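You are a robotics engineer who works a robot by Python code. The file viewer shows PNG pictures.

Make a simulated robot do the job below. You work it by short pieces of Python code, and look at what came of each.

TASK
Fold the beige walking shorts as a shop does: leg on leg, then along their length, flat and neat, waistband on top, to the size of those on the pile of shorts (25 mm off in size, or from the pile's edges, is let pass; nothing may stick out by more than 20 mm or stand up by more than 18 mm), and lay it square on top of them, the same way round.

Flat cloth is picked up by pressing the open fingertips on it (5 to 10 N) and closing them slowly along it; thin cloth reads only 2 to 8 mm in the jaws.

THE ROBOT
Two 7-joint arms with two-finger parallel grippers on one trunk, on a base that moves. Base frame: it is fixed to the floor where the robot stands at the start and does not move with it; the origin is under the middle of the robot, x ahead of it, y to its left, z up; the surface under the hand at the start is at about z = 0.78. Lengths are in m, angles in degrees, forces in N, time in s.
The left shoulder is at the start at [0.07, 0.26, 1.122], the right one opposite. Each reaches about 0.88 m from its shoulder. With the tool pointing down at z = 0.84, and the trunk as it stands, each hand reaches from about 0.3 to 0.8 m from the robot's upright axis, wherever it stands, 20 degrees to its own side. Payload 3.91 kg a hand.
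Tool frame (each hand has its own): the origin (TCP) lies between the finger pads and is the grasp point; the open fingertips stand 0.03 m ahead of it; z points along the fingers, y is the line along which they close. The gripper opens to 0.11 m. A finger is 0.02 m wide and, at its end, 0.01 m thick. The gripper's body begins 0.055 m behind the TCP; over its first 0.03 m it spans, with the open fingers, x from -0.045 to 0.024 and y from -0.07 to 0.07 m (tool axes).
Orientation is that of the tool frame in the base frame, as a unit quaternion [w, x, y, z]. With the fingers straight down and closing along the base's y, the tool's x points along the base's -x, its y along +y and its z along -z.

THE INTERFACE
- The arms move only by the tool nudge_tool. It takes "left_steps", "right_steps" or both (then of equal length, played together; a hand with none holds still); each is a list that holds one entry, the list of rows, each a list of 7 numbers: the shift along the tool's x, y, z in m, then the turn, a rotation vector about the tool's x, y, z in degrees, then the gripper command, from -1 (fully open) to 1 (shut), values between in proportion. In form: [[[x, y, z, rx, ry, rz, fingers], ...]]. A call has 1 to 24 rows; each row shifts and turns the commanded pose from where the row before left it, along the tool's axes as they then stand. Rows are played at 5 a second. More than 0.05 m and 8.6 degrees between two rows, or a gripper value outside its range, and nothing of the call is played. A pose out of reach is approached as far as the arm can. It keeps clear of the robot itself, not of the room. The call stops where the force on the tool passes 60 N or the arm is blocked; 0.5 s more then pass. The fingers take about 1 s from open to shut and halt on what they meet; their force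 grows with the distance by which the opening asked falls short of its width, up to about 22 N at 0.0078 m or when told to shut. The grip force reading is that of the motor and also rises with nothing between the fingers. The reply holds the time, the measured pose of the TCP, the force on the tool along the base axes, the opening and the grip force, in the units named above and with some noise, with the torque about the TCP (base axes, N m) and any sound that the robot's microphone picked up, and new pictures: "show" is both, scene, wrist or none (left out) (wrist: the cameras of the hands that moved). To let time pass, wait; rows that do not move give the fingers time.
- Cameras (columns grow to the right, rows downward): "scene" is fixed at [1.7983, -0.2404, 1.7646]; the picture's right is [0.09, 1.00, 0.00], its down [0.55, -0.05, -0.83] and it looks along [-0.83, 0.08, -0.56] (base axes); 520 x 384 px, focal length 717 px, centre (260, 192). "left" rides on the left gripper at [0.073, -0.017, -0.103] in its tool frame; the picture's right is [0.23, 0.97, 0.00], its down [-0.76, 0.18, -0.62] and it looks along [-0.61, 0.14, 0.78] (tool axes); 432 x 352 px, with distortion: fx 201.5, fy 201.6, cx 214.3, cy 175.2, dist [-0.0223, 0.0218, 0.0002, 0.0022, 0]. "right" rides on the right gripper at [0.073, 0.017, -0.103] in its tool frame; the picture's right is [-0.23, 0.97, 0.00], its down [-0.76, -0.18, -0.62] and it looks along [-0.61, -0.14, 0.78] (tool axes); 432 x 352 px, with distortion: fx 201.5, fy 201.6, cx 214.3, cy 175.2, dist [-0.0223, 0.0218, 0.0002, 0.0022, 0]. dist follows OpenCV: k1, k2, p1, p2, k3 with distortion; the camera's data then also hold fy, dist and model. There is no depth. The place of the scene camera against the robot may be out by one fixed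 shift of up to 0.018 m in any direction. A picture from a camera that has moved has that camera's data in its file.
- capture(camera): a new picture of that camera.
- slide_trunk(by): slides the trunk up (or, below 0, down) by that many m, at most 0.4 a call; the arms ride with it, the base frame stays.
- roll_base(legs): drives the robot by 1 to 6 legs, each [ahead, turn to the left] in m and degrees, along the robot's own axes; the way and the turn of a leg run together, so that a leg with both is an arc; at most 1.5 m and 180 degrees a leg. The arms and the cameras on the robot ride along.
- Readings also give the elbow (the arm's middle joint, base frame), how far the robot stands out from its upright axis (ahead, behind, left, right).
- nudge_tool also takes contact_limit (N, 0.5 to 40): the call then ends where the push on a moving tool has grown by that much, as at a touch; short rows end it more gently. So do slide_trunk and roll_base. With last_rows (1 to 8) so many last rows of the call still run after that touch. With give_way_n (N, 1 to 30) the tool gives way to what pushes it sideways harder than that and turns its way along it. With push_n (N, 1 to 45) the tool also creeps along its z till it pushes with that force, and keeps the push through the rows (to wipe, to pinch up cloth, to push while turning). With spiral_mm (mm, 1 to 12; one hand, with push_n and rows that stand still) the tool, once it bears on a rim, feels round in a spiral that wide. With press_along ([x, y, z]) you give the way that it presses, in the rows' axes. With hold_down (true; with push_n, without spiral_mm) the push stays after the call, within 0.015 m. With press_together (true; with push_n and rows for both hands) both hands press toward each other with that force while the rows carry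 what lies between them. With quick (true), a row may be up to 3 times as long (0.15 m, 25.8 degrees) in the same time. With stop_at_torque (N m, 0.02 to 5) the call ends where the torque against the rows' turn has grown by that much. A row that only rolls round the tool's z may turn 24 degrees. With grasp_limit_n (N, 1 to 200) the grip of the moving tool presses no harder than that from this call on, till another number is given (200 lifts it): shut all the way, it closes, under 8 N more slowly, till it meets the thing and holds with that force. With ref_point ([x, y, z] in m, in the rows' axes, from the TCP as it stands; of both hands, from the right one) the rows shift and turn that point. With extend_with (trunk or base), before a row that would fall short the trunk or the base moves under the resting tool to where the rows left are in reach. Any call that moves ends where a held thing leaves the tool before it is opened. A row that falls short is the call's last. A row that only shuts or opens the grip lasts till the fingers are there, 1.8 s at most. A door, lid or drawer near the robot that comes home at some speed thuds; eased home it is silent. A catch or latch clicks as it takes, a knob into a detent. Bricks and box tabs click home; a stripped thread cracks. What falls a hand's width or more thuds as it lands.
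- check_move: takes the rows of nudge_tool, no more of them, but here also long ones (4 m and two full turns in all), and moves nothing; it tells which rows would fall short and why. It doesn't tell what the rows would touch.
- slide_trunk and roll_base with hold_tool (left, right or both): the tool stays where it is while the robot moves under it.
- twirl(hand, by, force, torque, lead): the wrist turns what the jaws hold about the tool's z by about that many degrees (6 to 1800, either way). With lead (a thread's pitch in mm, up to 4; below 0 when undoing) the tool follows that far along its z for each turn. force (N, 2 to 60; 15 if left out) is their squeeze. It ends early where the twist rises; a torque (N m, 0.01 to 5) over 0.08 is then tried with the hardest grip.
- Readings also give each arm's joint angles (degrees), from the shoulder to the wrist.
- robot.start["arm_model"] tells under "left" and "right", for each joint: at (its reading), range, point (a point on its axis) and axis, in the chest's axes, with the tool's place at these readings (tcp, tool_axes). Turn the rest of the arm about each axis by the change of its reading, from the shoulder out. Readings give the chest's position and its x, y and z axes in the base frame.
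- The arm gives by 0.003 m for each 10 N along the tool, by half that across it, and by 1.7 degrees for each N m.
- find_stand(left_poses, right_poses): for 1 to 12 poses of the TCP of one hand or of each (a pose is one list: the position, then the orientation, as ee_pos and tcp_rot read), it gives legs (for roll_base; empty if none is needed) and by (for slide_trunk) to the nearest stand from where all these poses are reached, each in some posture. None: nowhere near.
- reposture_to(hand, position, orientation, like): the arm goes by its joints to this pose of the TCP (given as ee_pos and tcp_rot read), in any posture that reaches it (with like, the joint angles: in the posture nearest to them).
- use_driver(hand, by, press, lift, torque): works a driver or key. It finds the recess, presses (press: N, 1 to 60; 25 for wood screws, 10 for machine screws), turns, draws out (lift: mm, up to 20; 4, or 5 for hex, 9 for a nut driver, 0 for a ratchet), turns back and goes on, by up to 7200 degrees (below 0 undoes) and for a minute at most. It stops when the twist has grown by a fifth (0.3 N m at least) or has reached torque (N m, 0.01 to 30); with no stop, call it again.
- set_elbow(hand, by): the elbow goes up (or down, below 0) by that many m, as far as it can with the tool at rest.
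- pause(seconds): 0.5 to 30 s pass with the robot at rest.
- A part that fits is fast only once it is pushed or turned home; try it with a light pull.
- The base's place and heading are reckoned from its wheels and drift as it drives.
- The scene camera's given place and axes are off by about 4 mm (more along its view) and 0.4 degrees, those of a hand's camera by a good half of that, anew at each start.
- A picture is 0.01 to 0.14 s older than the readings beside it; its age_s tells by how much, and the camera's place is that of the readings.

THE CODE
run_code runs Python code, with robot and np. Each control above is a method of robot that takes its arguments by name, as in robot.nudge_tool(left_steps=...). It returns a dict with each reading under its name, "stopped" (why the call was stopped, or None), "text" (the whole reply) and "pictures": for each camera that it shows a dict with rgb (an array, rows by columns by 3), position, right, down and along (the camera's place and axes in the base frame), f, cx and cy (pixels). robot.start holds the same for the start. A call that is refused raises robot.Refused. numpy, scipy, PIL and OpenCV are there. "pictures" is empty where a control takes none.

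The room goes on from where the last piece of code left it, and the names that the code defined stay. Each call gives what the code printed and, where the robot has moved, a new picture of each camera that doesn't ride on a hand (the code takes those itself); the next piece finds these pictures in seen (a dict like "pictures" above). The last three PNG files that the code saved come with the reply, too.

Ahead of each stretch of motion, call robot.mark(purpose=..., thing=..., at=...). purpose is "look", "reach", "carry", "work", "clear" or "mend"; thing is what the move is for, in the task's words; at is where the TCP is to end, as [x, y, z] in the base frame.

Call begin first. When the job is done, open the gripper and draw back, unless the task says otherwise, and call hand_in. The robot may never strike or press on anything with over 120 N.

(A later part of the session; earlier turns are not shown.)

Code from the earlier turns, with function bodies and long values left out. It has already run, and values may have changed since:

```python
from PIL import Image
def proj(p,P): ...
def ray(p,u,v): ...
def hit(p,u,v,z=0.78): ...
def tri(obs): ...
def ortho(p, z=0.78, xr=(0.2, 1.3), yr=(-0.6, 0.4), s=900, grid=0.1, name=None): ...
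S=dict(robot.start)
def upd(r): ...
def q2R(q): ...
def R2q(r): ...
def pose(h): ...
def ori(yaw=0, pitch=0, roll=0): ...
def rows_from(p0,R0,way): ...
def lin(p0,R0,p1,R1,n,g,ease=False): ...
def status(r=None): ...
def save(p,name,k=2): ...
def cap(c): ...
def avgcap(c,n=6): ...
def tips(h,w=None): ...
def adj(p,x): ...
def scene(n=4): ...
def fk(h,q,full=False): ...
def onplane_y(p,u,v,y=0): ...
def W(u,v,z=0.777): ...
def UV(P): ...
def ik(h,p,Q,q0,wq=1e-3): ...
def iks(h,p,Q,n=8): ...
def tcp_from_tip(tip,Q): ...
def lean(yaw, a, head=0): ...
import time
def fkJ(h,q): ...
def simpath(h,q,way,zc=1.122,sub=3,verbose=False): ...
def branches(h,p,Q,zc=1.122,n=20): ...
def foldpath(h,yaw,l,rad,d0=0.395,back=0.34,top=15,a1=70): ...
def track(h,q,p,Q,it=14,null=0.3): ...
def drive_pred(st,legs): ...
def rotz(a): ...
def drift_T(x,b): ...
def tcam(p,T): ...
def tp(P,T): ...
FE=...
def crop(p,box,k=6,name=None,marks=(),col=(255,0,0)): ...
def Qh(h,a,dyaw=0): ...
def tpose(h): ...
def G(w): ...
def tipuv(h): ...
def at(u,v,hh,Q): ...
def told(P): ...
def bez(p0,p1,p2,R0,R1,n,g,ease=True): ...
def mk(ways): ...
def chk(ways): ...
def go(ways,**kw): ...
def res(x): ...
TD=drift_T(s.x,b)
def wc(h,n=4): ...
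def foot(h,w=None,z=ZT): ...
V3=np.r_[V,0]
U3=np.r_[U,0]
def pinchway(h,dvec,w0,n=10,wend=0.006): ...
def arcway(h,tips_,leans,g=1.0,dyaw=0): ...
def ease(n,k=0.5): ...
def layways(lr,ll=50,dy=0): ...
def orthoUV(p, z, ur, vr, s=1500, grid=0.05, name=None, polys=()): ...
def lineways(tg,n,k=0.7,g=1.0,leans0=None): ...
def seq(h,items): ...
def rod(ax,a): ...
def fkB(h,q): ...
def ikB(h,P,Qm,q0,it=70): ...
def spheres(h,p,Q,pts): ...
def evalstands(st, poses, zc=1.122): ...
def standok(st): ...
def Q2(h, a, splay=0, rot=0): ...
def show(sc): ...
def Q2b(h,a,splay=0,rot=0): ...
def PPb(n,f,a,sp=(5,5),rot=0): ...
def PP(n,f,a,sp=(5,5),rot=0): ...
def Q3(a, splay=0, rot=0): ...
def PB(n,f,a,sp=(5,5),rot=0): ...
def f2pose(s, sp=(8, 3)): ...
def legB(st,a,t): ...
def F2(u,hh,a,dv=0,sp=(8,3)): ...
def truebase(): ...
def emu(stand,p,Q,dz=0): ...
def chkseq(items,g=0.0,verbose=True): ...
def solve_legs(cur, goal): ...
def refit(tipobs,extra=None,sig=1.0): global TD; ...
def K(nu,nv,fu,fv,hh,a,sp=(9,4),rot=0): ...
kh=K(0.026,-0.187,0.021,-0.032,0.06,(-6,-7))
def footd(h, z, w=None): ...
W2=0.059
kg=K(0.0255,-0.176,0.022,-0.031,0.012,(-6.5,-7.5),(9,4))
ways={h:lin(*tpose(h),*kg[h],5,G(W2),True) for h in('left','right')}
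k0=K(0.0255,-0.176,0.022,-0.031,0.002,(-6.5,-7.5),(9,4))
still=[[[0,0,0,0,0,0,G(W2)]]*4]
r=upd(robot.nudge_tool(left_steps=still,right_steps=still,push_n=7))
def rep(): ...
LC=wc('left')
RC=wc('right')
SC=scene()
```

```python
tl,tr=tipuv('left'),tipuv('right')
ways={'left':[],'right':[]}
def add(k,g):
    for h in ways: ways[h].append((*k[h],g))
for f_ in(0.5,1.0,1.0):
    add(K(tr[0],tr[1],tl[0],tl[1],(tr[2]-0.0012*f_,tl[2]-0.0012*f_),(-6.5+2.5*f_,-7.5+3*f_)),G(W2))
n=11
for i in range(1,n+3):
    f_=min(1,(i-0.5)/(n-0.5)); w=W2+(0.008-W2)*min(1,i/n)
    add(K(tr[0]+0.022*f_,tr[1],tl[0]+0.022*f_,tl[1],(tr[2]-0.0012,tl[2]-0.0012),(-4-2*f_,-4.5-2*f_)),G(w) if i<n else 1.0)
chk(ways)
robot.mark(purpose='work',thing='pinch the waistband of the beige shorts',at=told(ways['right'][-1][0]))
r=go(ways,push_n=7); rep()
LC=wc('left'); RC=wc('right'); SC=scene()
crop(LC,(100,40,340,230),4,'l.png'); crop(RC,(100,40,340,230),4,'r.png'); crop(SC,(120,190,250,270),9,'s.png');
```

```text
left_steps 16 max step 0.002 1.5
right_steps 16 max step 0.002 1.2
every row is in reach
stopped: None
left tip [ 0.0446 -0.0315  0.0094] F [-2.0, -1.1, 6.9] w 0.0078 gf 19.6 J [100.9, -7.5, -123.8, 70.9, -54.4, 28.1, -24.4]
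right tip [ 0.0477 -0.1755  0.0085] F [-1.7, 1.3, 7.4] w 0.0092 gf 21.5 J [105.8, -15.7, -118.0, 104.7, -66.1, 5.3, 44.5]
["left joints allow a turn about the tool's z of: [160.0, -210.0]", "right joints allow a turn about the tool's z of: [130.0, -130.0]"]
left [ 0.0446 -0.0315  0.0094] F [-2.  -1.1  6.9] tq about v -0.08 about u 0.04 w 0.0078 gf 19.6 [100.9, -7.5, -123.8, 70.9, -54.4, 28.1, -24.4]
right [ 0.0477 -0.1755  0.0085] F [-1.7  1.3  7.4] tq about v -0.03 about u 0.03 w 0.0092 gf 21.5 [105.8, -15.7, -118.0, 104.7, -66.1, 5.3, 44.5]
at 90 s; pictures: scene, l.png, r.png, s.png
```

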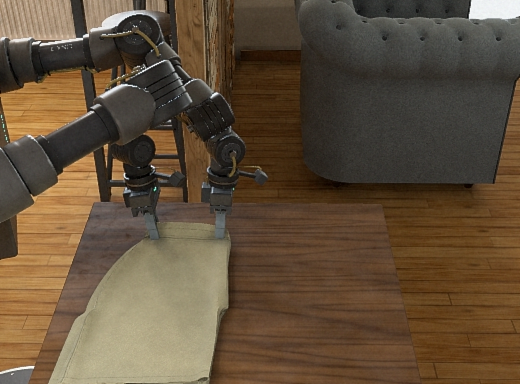

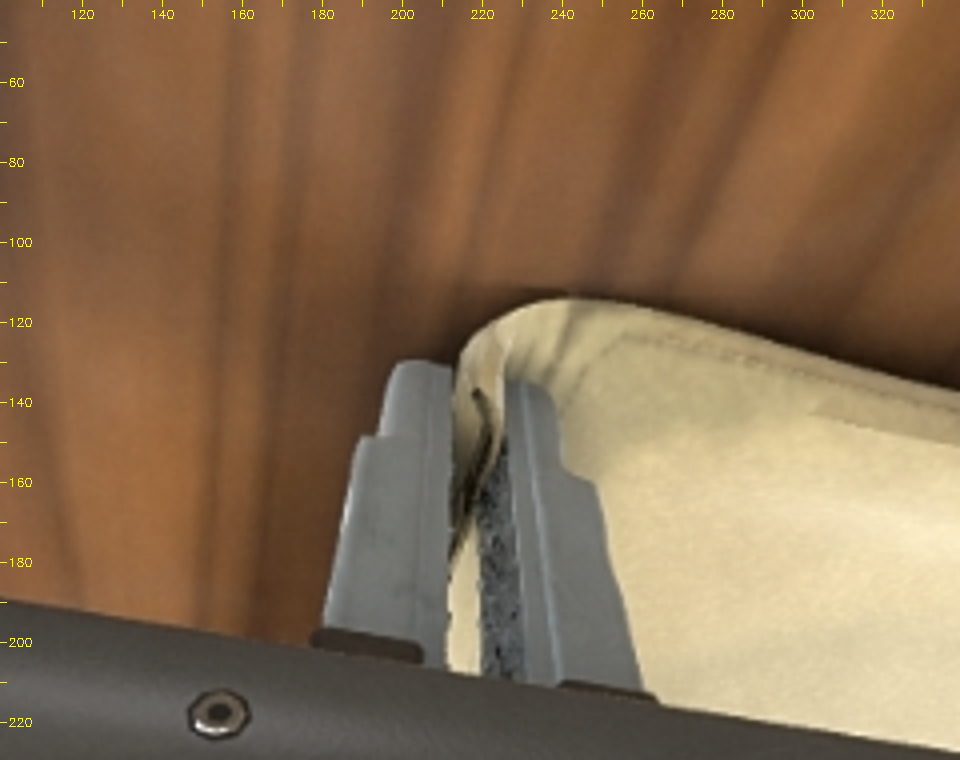

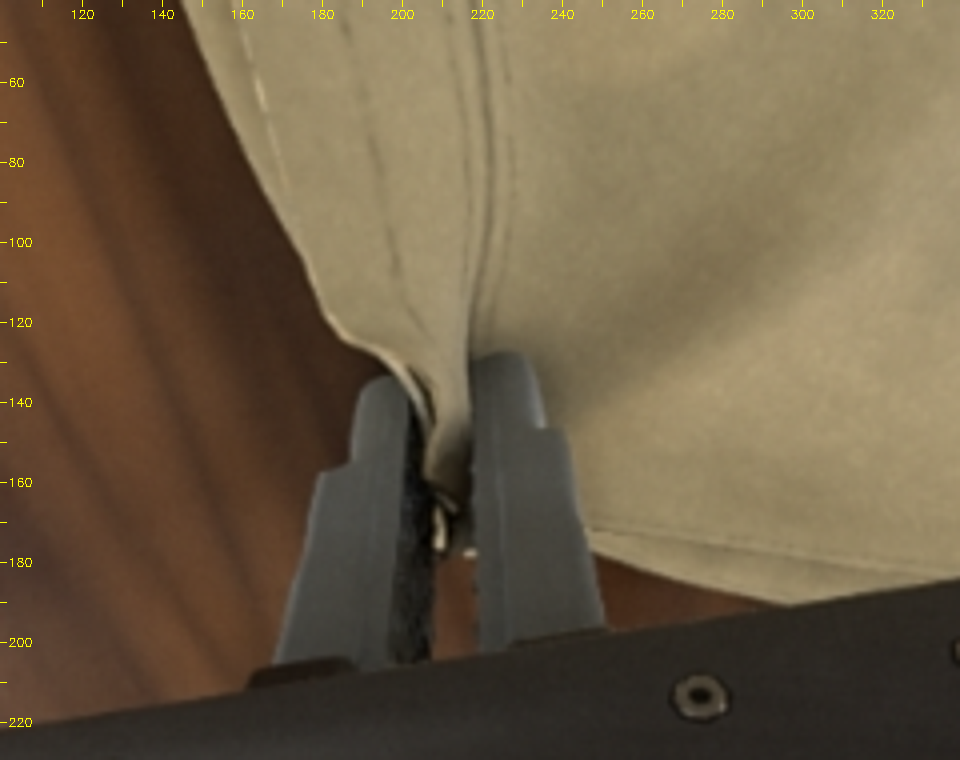

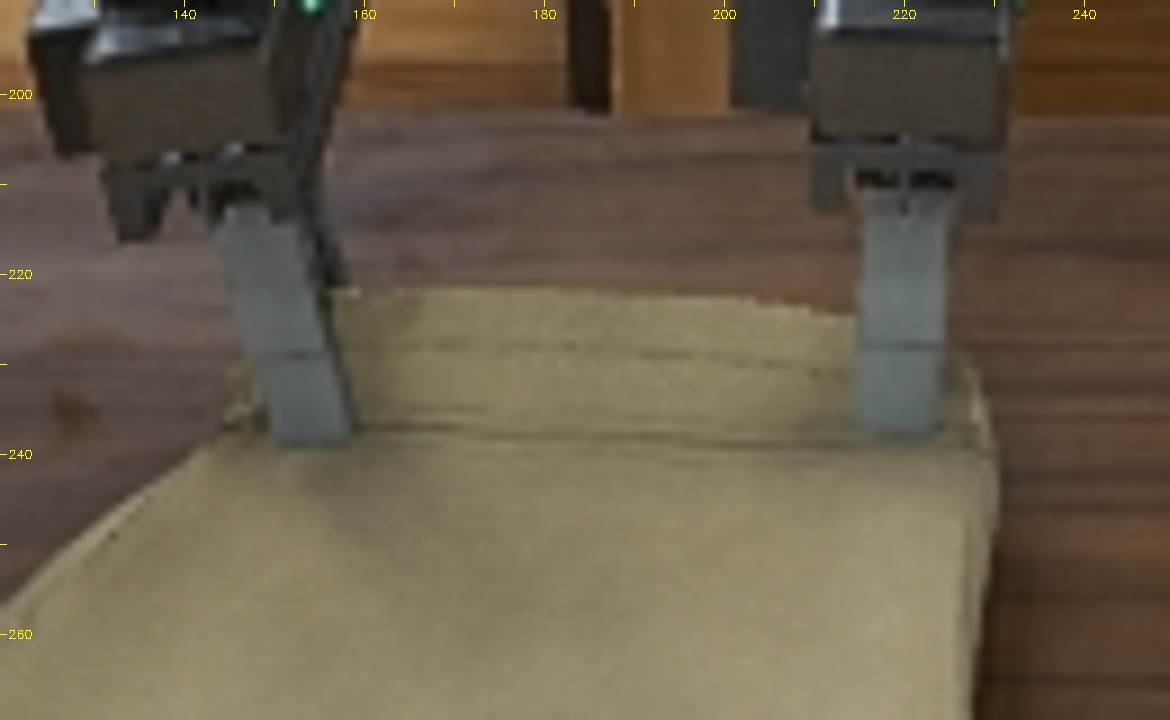

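```python
def Kway(tipsN,tipsF,aN,aF,g=1.0,sp=(9,4),rot=0):
    ways={'left':[],'right':[]}
    for i in range(len(tipsN)):
        s_=sp[i] if np.ndim(sp)==2 else sp; r_=rot[i] if np.ndim(rot) else rot
        k=K(tipsN[i][0],tipsN[i][1],tipsF[i][0],tipsF[i][1],(tipsN[i][2],tipsF[i][2]),(aN[i],aF[i]),s_,r_)
        for h in ways: ways[h].append((*k[h],g if np.isscalar(g) else g[i]))
    return ways
def qb(a,c,e,t): t=t[:,None]; return (1-t)**2*np.array(a)+2*t*(1-t)*np.array(c)+t*t*np.array(e)
n=9; t=ease(n,0.7); tl,tr=tipuv('left'),tipuv('right')
ways=Kway(qb(tr,(0.065,-0.175,0.085),(0.135,-0.173,0.14),t),qb(tl,(0.062,-0.031,0.085),(0.133,-0.029,0.14),t),-6+12*t,-6.5-9.5*t)
chk(ways)
robot.mark(purpose='work',thing='fold the beige shorts along their length, waistband on top',at=told(ways['right'][-1][0]))
r=go(ways); time.sleep(0.6)
LC=wc('left'); RC=wc('right'); SC=scene()
crop(LC,(0,0,432,230),3,'l.png'); crop(RC,(0,0,432,230),3,'r.png'); crop(SC,(20,140,300,384),4,'s.png');
```

```text
left_steps 9 max step 0.024 1.5
right_steps 9 max step 0.025 1.9
every row is in reach
stopped: None
left tip [ 0.1332 -0.028   0.1364] F [-0.2, -0.9, -0.6] w 0.0067 gf 17.7 J [110.1, -10.4, -112.4, 68.5, -57.4, 38.7, -19.9]
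right tip [ 0.1355 -0.1719  0.137 ] F [-0.1, 0.3, -0.2] w 0.0076 gf 16.7 J [120.9, 7.9, -105.9, 135.0, -64.5, 4.0, 53.6]
["left joints allow a turn about the tool's z of: [180.0, -200.0]", "right joints allow a turn about the tool's z of: [110.0, -220.0]"]
at 92 s; pictures: scene, l.png, r.png, s.png
```

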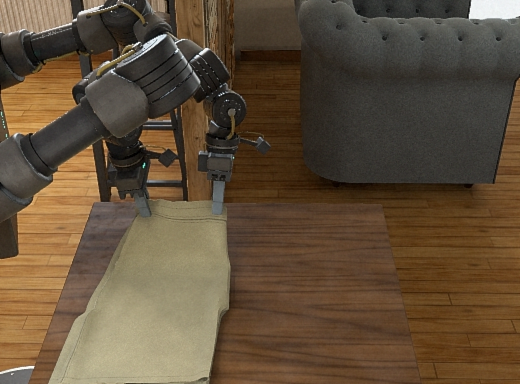

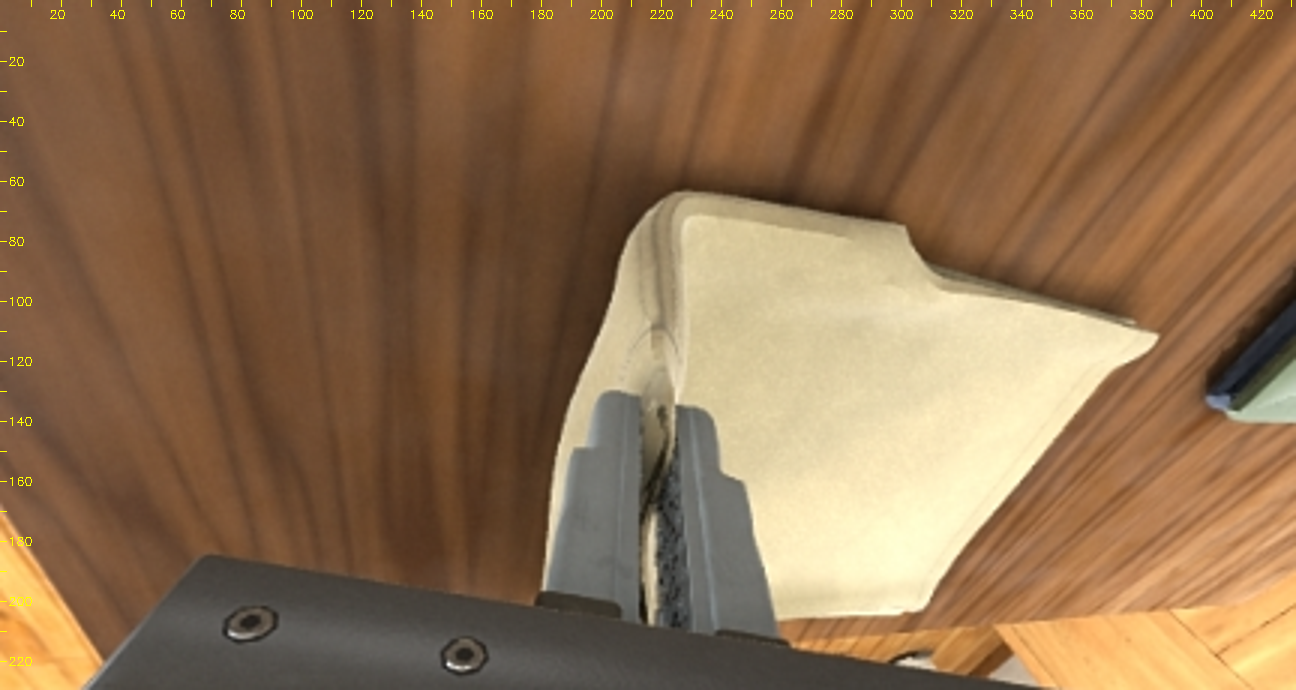

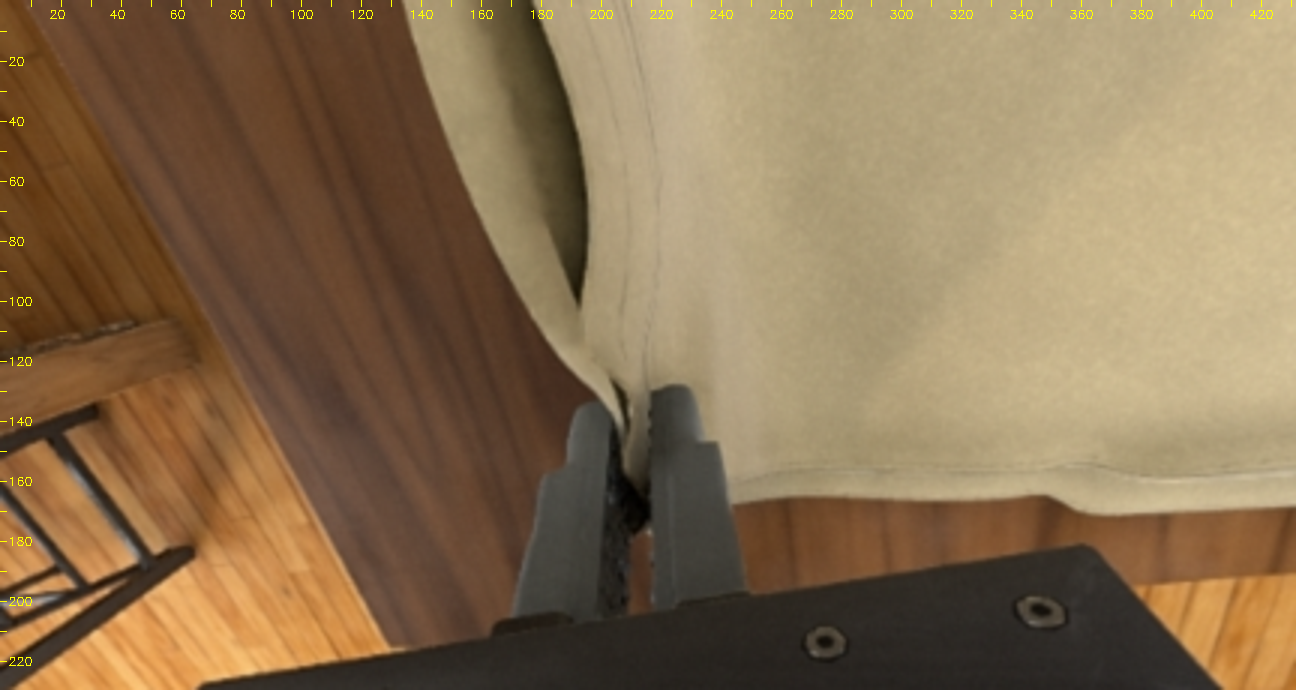

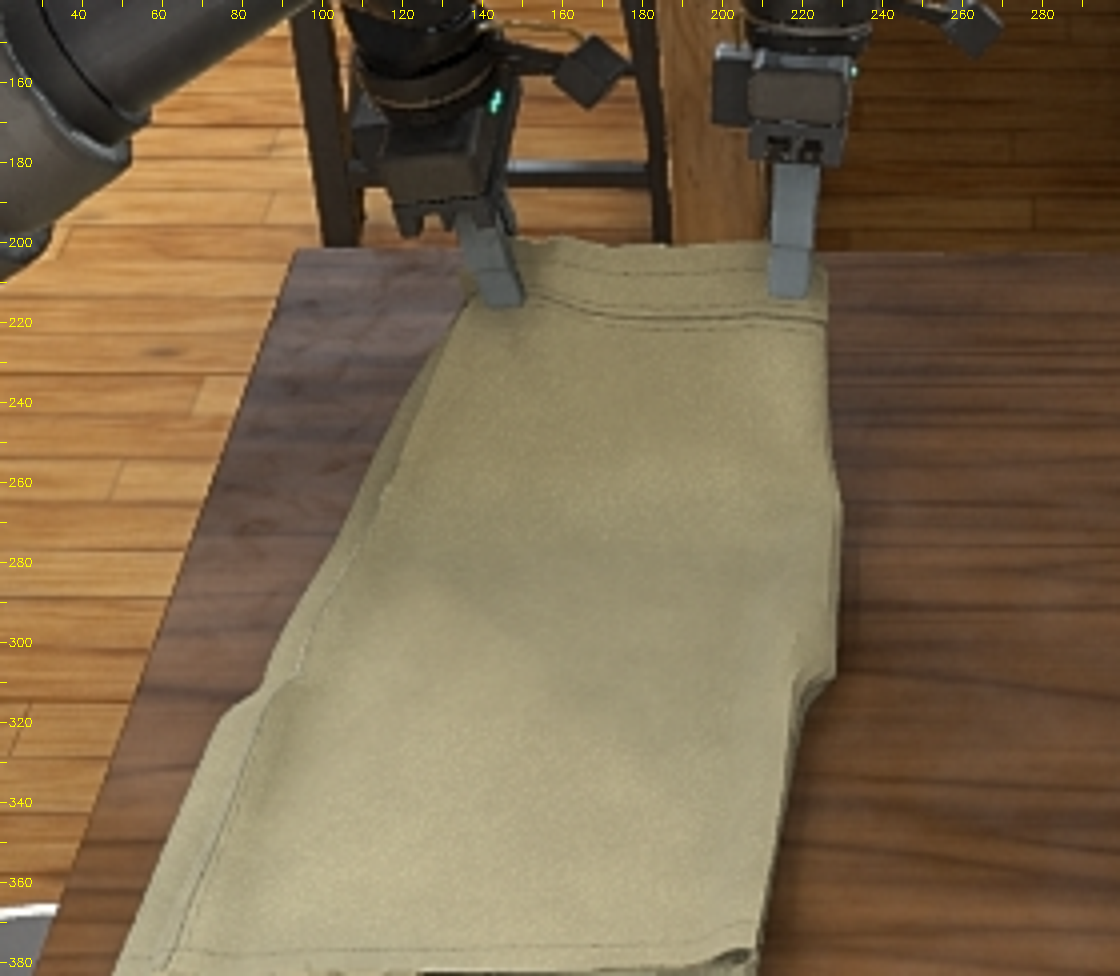

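```python
r=upd(robot.roll_base(legs=[[0,-24.5]],hold_tool='both')); print(r['stopped'],truebase()); rep()
n=9; t=ease(n,0.7); tl,tr=tipuv('left'),tipuv('right')
ways=Kway(qb(tr,(0.20,-0.171,0.205),(0.29,-0.169,0.217),t),qb(tl,(0.20,-0.027,0.205),(0.29,-0.025,0.217),t),6+8*t,-16+8*t)
chk(ways)
```

```text
None [ 0.18455881 -0.55762534 -7.61774553]
left [ 0.1392 -0.0277  0.1363] F [ 0.  -0.6 -0.6] tq about v 0.04 about u 0.01 w 0.0067 gf 17.5 [111.0, 26.1, -109.1, 102.5, -60.3, 22.2, -2.8]
right [ 0.1394 -0.1715  0.1368] F [-0.3  0.4 -0.2] tq about v -0.07 about u -0.0 w 0.0076 gf 17.3 [118.9, -11.8, -101.9, 111.5, -61.4, 9.2, 28.9]
left_steps 9 max step 0.027 1.2
right_steps 9 max step 0.027 1.2
every row is in reach
at 97 s; pictures: scene
```

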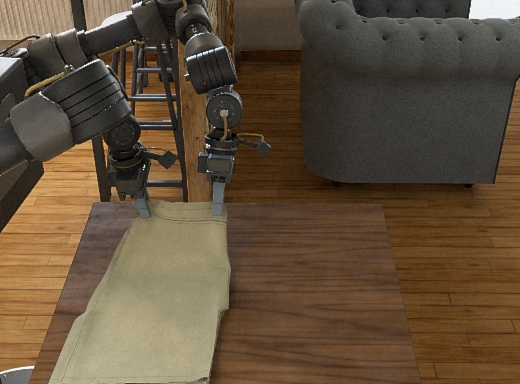

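```python
r=go(ways)
r=upd(robot.roll_base(legs=[[0.06,-32.5]],hold_tool='both')); print(r['stopped'],truebase()); rep(); time.sleep(0.5)
LC=wc('left'); RC=wc('right'); SC=scene()
def ctip(h):
    p,Q=pose(h); return p+Q.apply([0,0,0.03])
hem=[W(0.483,-0.031,0.784),W(0.481,-0.314,0.784),FE['pileFoldL'],W(0.287,-0.282,0.783)]
crop(LC,(0,0,432,230),3,'l.png',hem); crop(RC,(0,0,432,230),3,'r.png',hem); crop(SC,(20,140,300,384),4,'s.png',[tp(t,TD) for t in tips('left')+tips('right')]);
```

```text
stopped: None
left tip [ 0.2901 -0.0257  0.2168] F [-0.4, -0.5, -0.6] w 0.0067 gf 17.9 J [118.8, -3.1, -108.2, 74.2, -69.8, 37.2, -1.4]
right tip [ 0.2901 -0.1693  0.2164] F [-0.3, 0.4, -0.3] w 0.0076 gf 16.5 J [123.9, 20.3, -97.6, 130.5, -60.6, 14.2, 19.9]
["left joints allow a turn about the tool's z of: [200.0, -180.0]", "right joints allow a turn about the tool's z of: [150.0, -190.0]"]
stopped in leg 1: the robot was blocked (the scanner: something stands in the base's way); the commanded pose is now the measured one [  0.19858677  -0.52357793 -27.71774553]
left [ 0.2941 -0.0246  0.217 ] F [ 0.1 -0.8 -0.7] tq about v 0.02 about u 0.01 w 0.0067 gf 17.7 [120.0, 27.8, -102.1, 110.0, -73.2, 26.5, 22.1]
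right [ 0.2932 -0.1687  0.2165] F [-0.3  0.6 -0.2] tq about v -0.09 about u -0.04 w 0.0076 gf 16.3 [122.6, 1.1, -93.6, 118.1, -57.0, 16.6, 9.7]
at 106 s; pictures: scene, l.png, r.png, s.png
```

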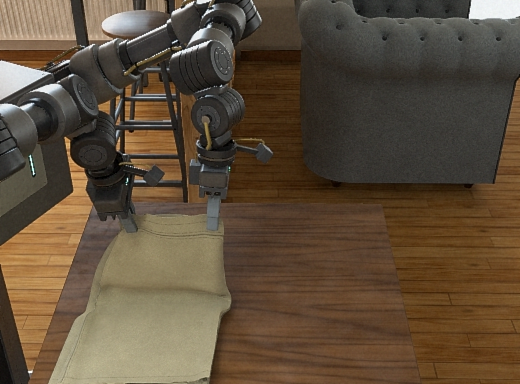

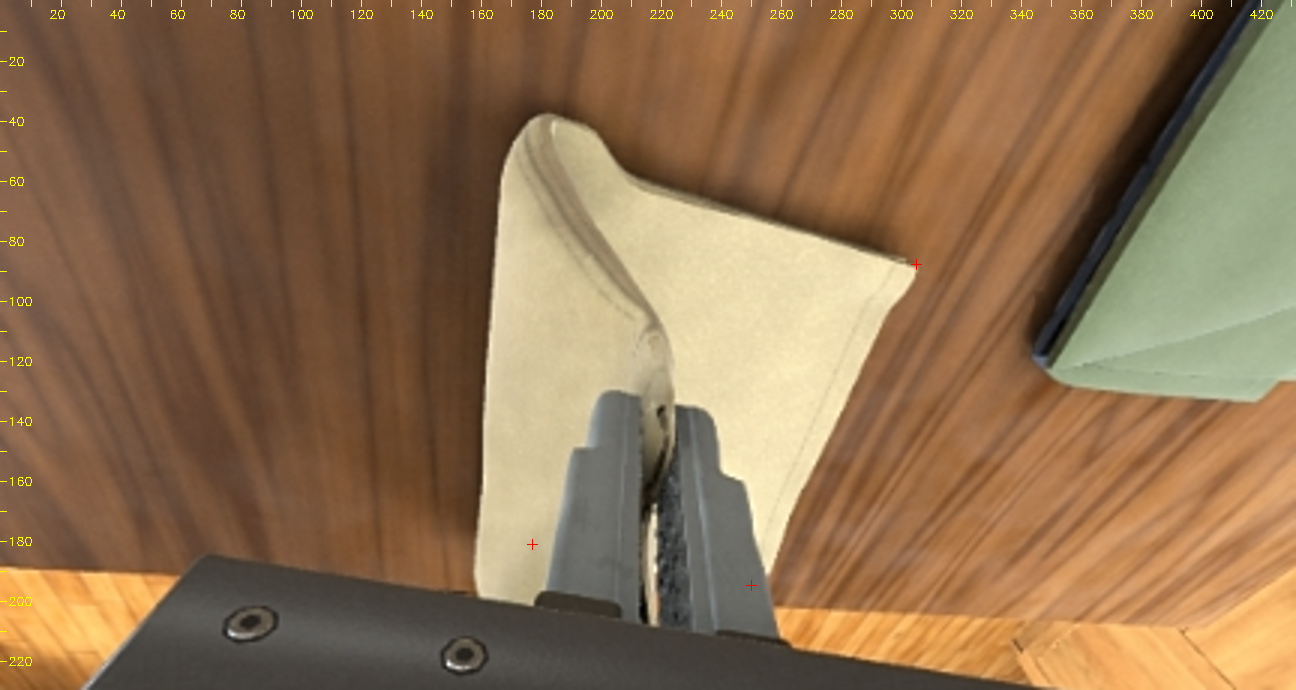

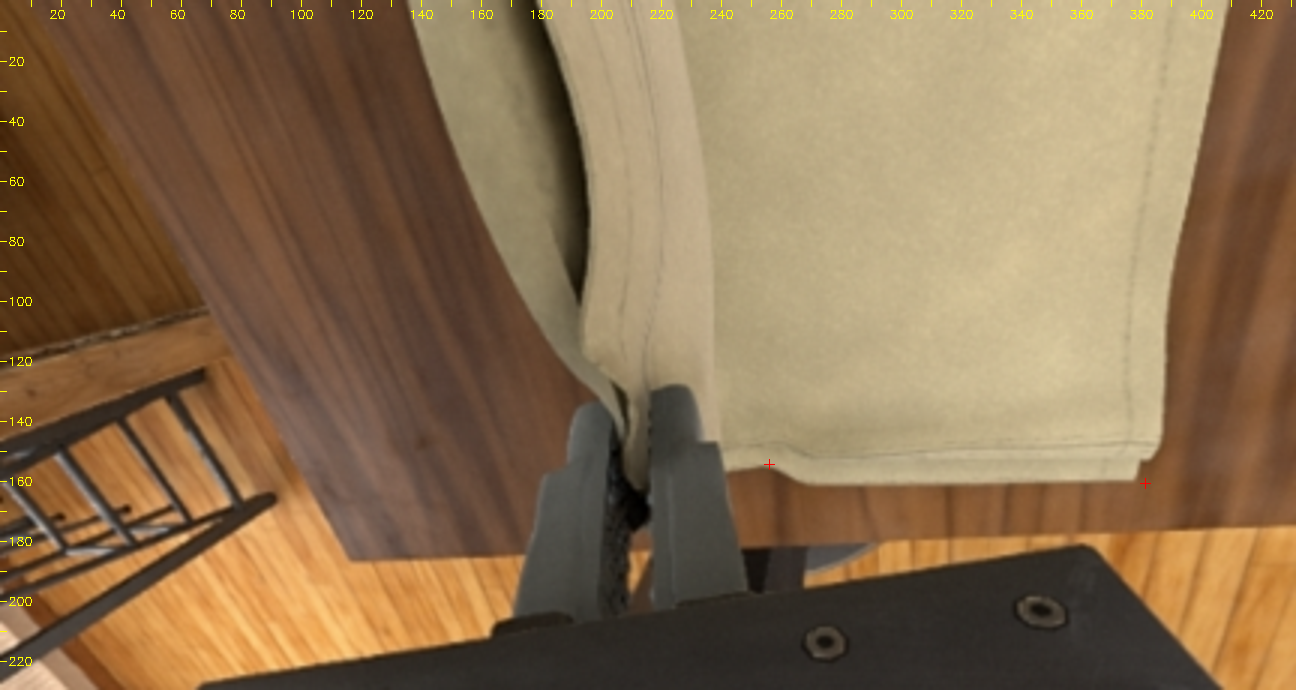

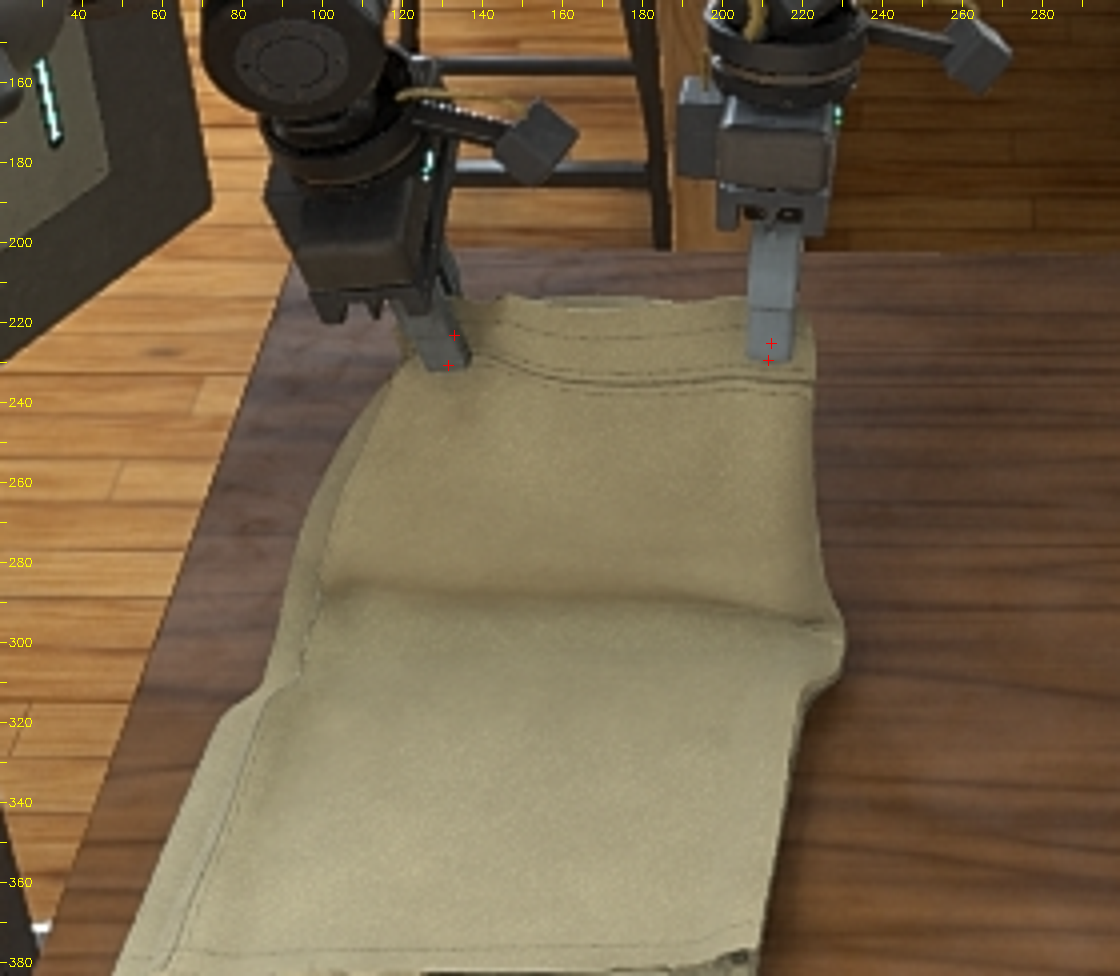

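```python
print([l for l in r['text'].split('\n') if 'sound' in l or 'bump' in l or 'stop' in l])
L5t=LC
cur=truebase()
for aF in(10,5,0,-5,-10):
    print(aF,[round(float(evalstands(cur[None],K(u,-0.168,u,-0.024,0.028,(28,aF)))[0][0]),1) for u in(0.47,0.49,0.51,0.53,0.55)])
crop(LC,(150,20,432,150),4,'l.png')
orthoUV(LC,0.786,(0.2,0.6),(-0.36,0.07),2000,name='a.png')
orthoUV(LC,0.803,(0.5,0.9),(-0.15,0.28),2000,name='b.png');
```

```text
['stops so far: 2', "stopped in leg 1: the robot was blocked (the scanner: something stands in the base's way); the commanded pose is now the measured one"]
10 [2.0, -1.0, -1.0, -1.0, -1.0]
5 [9.0, 4.2, -1.0, -1.0, -1.0]
0 [13.0, 10.7, 6.1, 1.0, -1.0]
-5 [14.6, 14.6, 12.3, 7.9, 2.6]
-10 [17.0, 17.0, 17.0, 13.8, 9.4]
at 106 s; pictures: l.png, a.png, b.png
```

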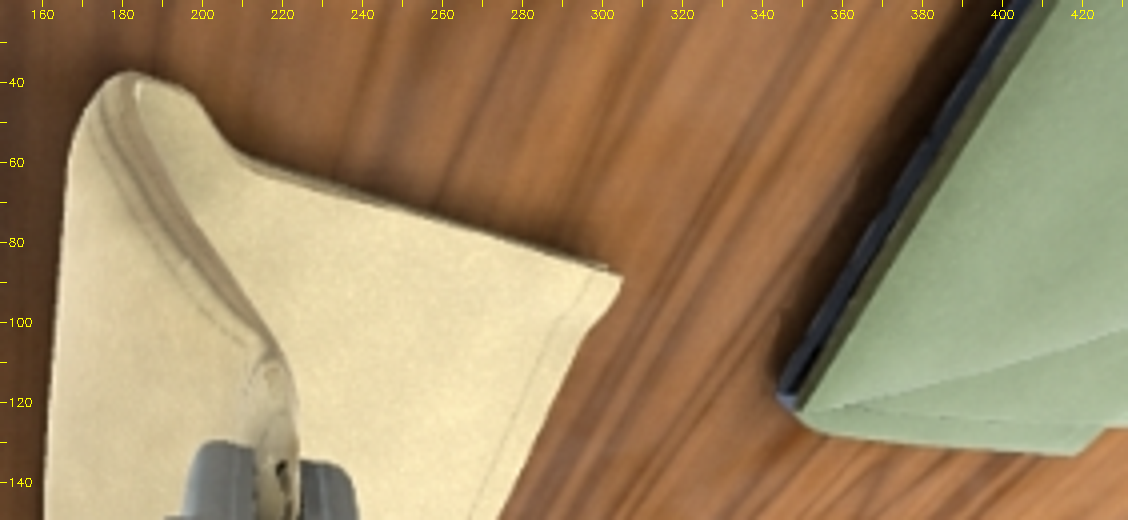

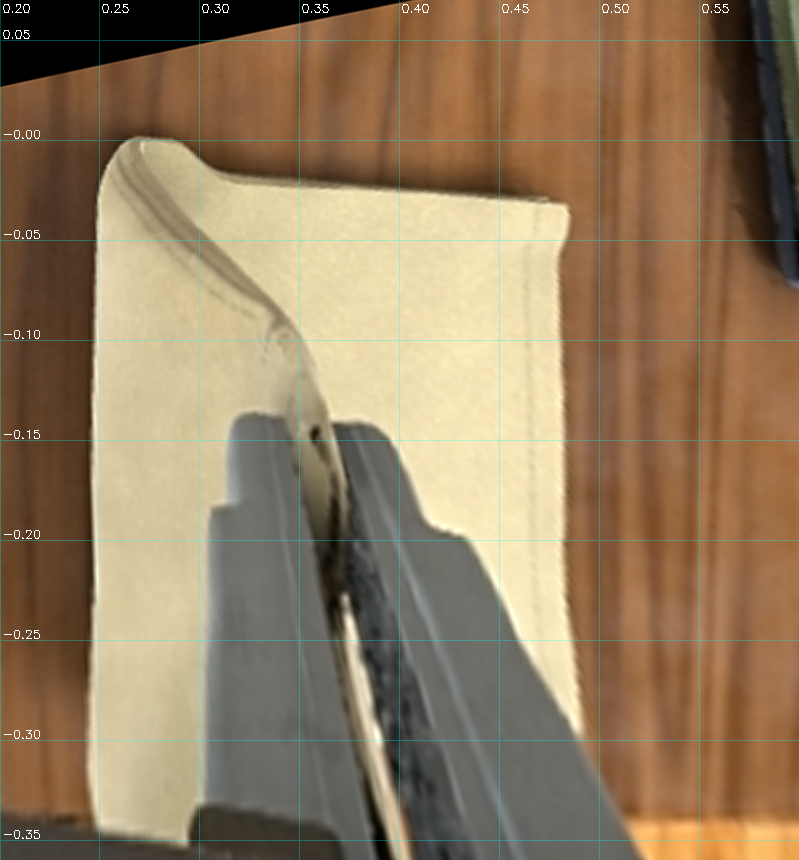

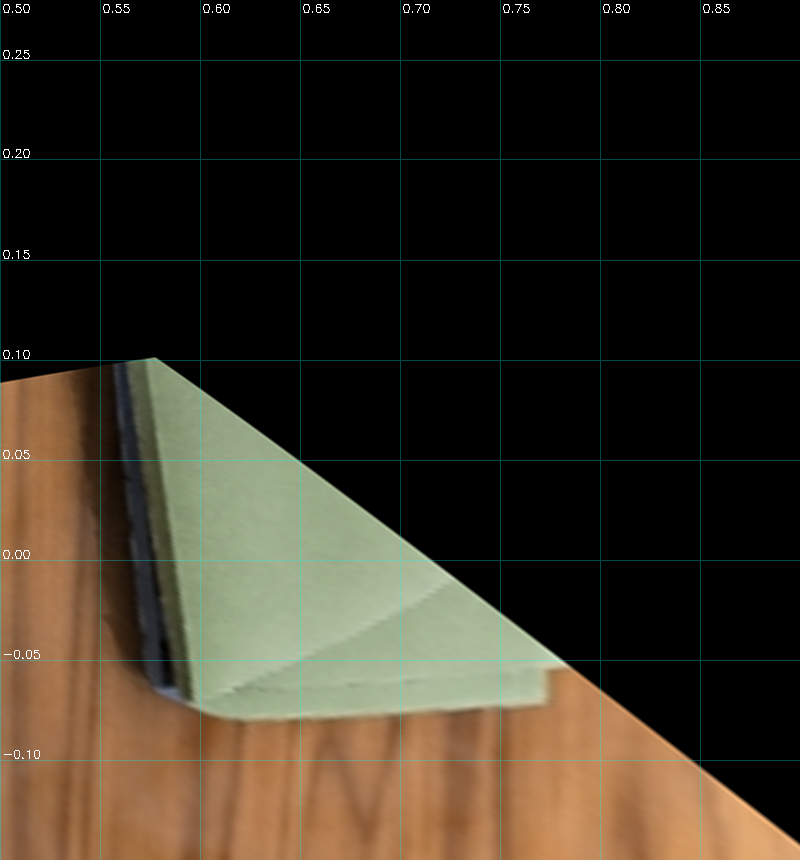

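```python
n=14; t=ease(n,0.7); tl,tr=tipuv('left'),tipuv('right')
PN=qb(tr,(0.40,-0.1685,0.182),(0.487,-0.168,0.029),t); PF=qb(tl,(0.40,-0.0245,0.182),(0.487,-0.024,0.028),t); print(np.round(PN[:,0]+PN[:,2]-0.275,3))
ways=Kway(PN,PF,14+18*t,-8+10*t)
chk(ways)
robot.mark(purpose='work',thing='fold the beige shorts along their length, waistband on top',at=told(ways['right'][-1][0]))
r=go(ways); time.sleep(0.6)
LC=wc('left'); RC=wc('right'); SC=scene()
crop(LC,(0,0,432,230),3,'l.png'); crop(RC,(0,0,432,230),3,'r.png'); orthoUV(SC,0.795,(0.15,0.55),(-0.38,0.07),2000,name='a.png');
```

```text
[0.239 0.245 0.252 0.26  0.266 0.27  0.272 0.272 0.268 0.263 0.257 0.25
 0.245 0.241]
left_steps 14 max step 0.028 1.0
right_steps 14 max step 0.029 1.8
every row is in reach
stopped: None
left tip [ 0.4872 -0.0242  0.0288] F [-0.8, -0.6, 0.1] w 0.0067 gf 17.8 J [99.7, -13.6, -122.4, 55.9, -66.2, 30.9, 10.1]
right tip [ 0.4868 -0.1688  0.0288] F [-0.6, 0.5, 0.5] w 0.0073 gf 16.5 J [92.6, 35.9, -109.0, 113.7, -43.1, 8.7, -37.6]
["left joints allow a turn about the tool's z of: [200.0, -170.0]", "right joints allow a turn about the tool's z of: [210.0, -140.0]"]
at 109 s; pictures: scene, l.png, r.png, a.png
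```

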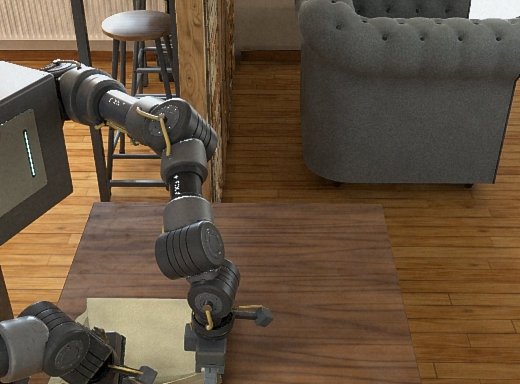

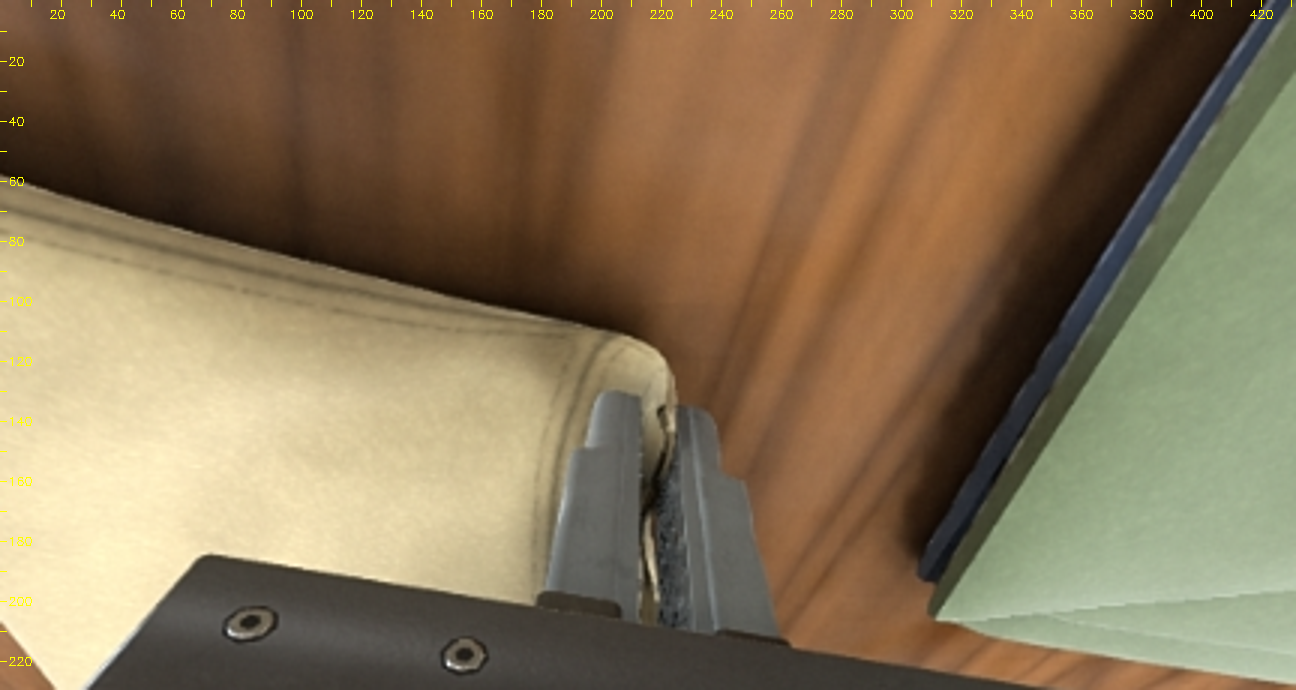

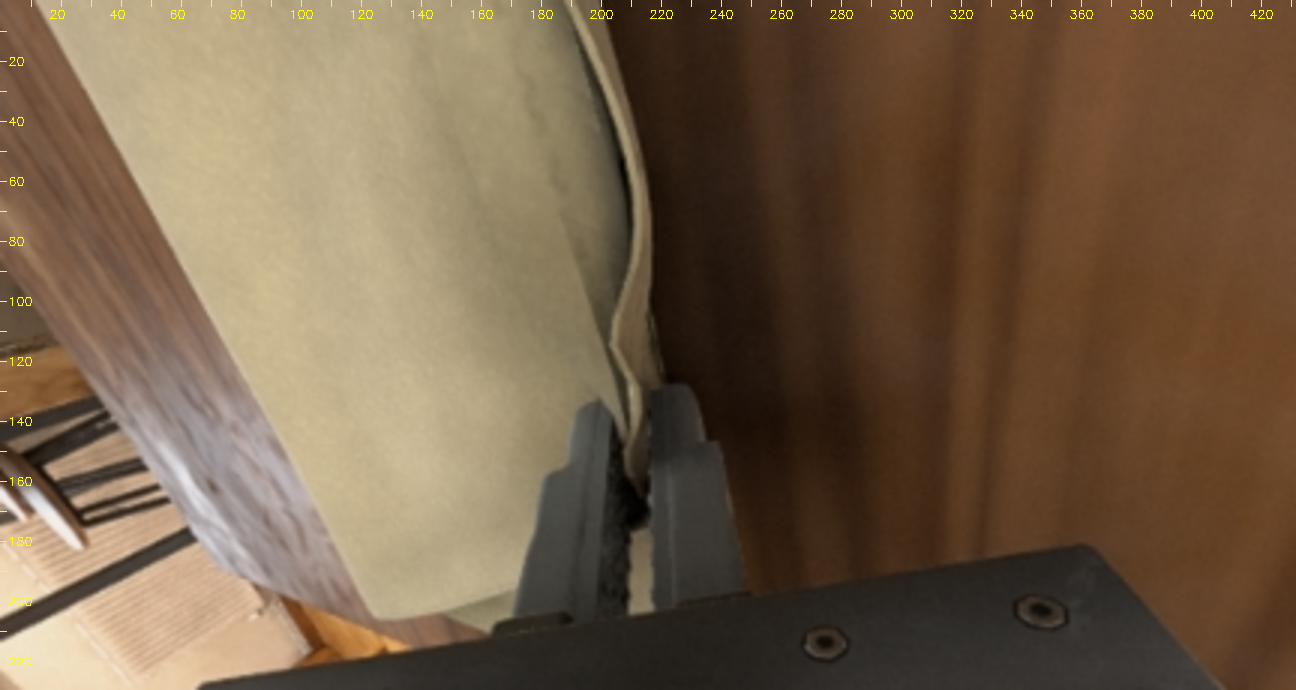

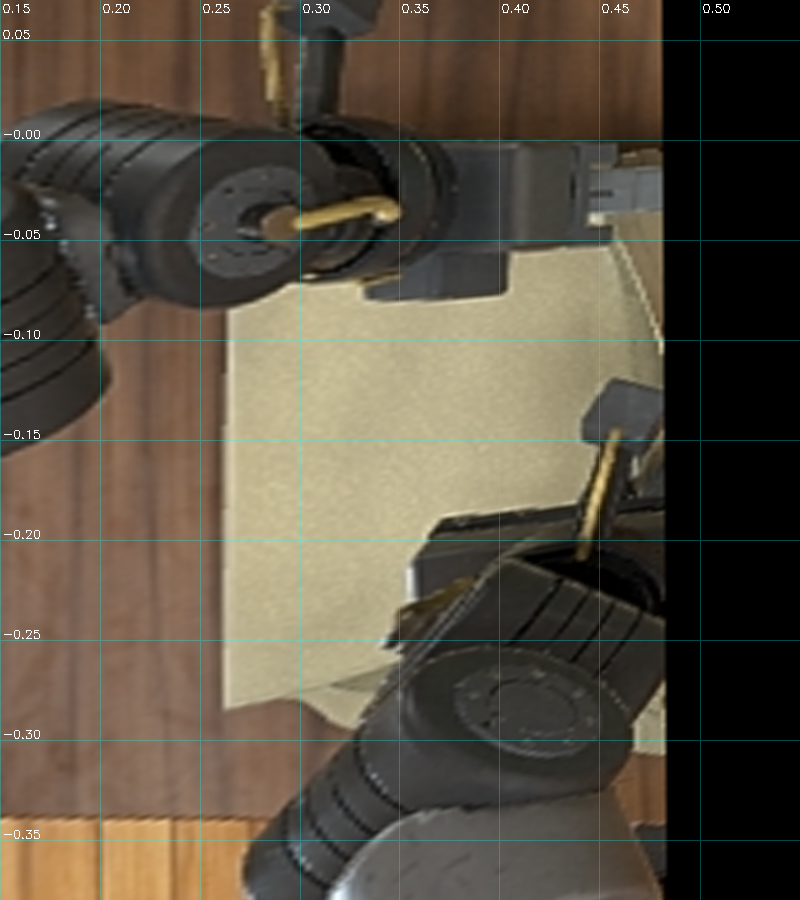

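```python
crop(SC,(60,280,240,384),6,'s.png')
X,e=tri([(SC,87.3,298.3),(RC,126,205)]); print(UV(X),X[2],e)
tl,tr=tipuv('left'),tipuv('right')
# release: open, then let the trailing finger lay the strip down as the hands go on and rise
du=np.array([0,0,0.001,0.008,0.020,0.033,0.044,0.050,0.050,0.045]); dh=np.array([0,0.001,0.002,0.002,0.002,0.004,0.012,0.03,0.055,0.08])
ws=[0.014,0.022,0.026,0.028,0.028,0.028,0.028,0.032,0.04,0.05]
aF=np.array([2,2,2,0.5,-2,-5,-8,-10,-11,-11]); aN=np.array([32,32,32,32,31,30,28,24,18,12])
ways=Kway(tr+np.c_[du,0*du,dh],tl+np.c_[du,0*du,dh],aN,aF,[G(w) for w in ws])
chk(ways)
```

```text
[ 0.28006446 -0.27943155] 0.8076606604579911 [array([-0.9,  0.7]), array([-1.2, -0.7])]
left_steps 10 max step 0.025 3.0
right_steps 10 max step 0.027 6.0
every row is in reach
at 109 s; pictures: scene, s.png
```

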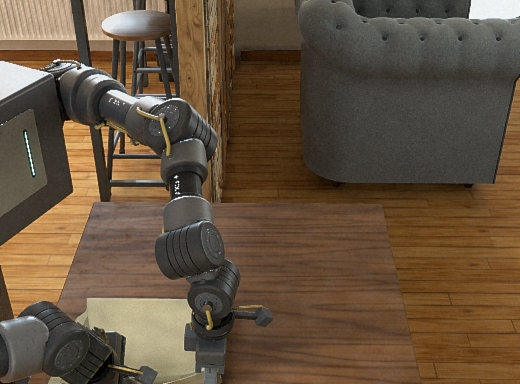

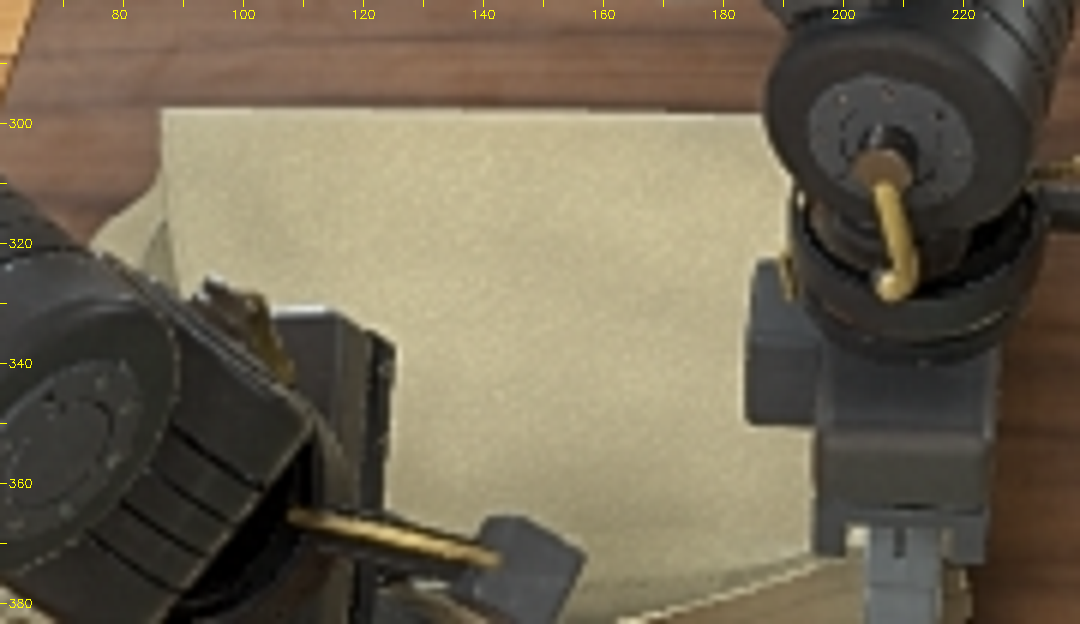

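```python
robot.mark(purpose='clear',thing='the folded beige shorts',at=told(ways['right'][-1][0]))
r=go(ways); time.sleep(0.7)
LC=wc('left',8); RC=wc('right',8); SC=scene()
crop(LC,(0,0,432,230),3,'l.png'); crop(RC,(0,0,432,230),3,'r.png')
im1=orthoUV(LC,0.795,(0.25,0.85),(-0.35,0.12),1100); im2=orthoUV(RC,0.795,(0.25,0.85),(-0.35,0.12),1100); Image.fromarray(np.hstack([im1,im2])).save('a.png')
```

```text
stopped: None
left tip [ 0.5329 -0.0236  0.1083] F [0.1, -0.1, -0.1] w 0.05 gf 0.1 J [105.4, -8.6, -112.7, 60.9, -62.9, 27.4, 12.7]
right tip [ 0.5312 -0.1682  0.1088] F [-0.2, 0.4, 0.1] w 0.0505 gf 0.1 J [109.8, 30.7, -109.1, 119.4, -58.8, 8.5, -26.8]
["left joints allow a turn about the tool's z of: [210.0, -170.0]", "right joints allow a turn about the tool's z of: [200.0, -150.0]"]
at 113 s; pictures: scene, l.png, r.png, a.png
```

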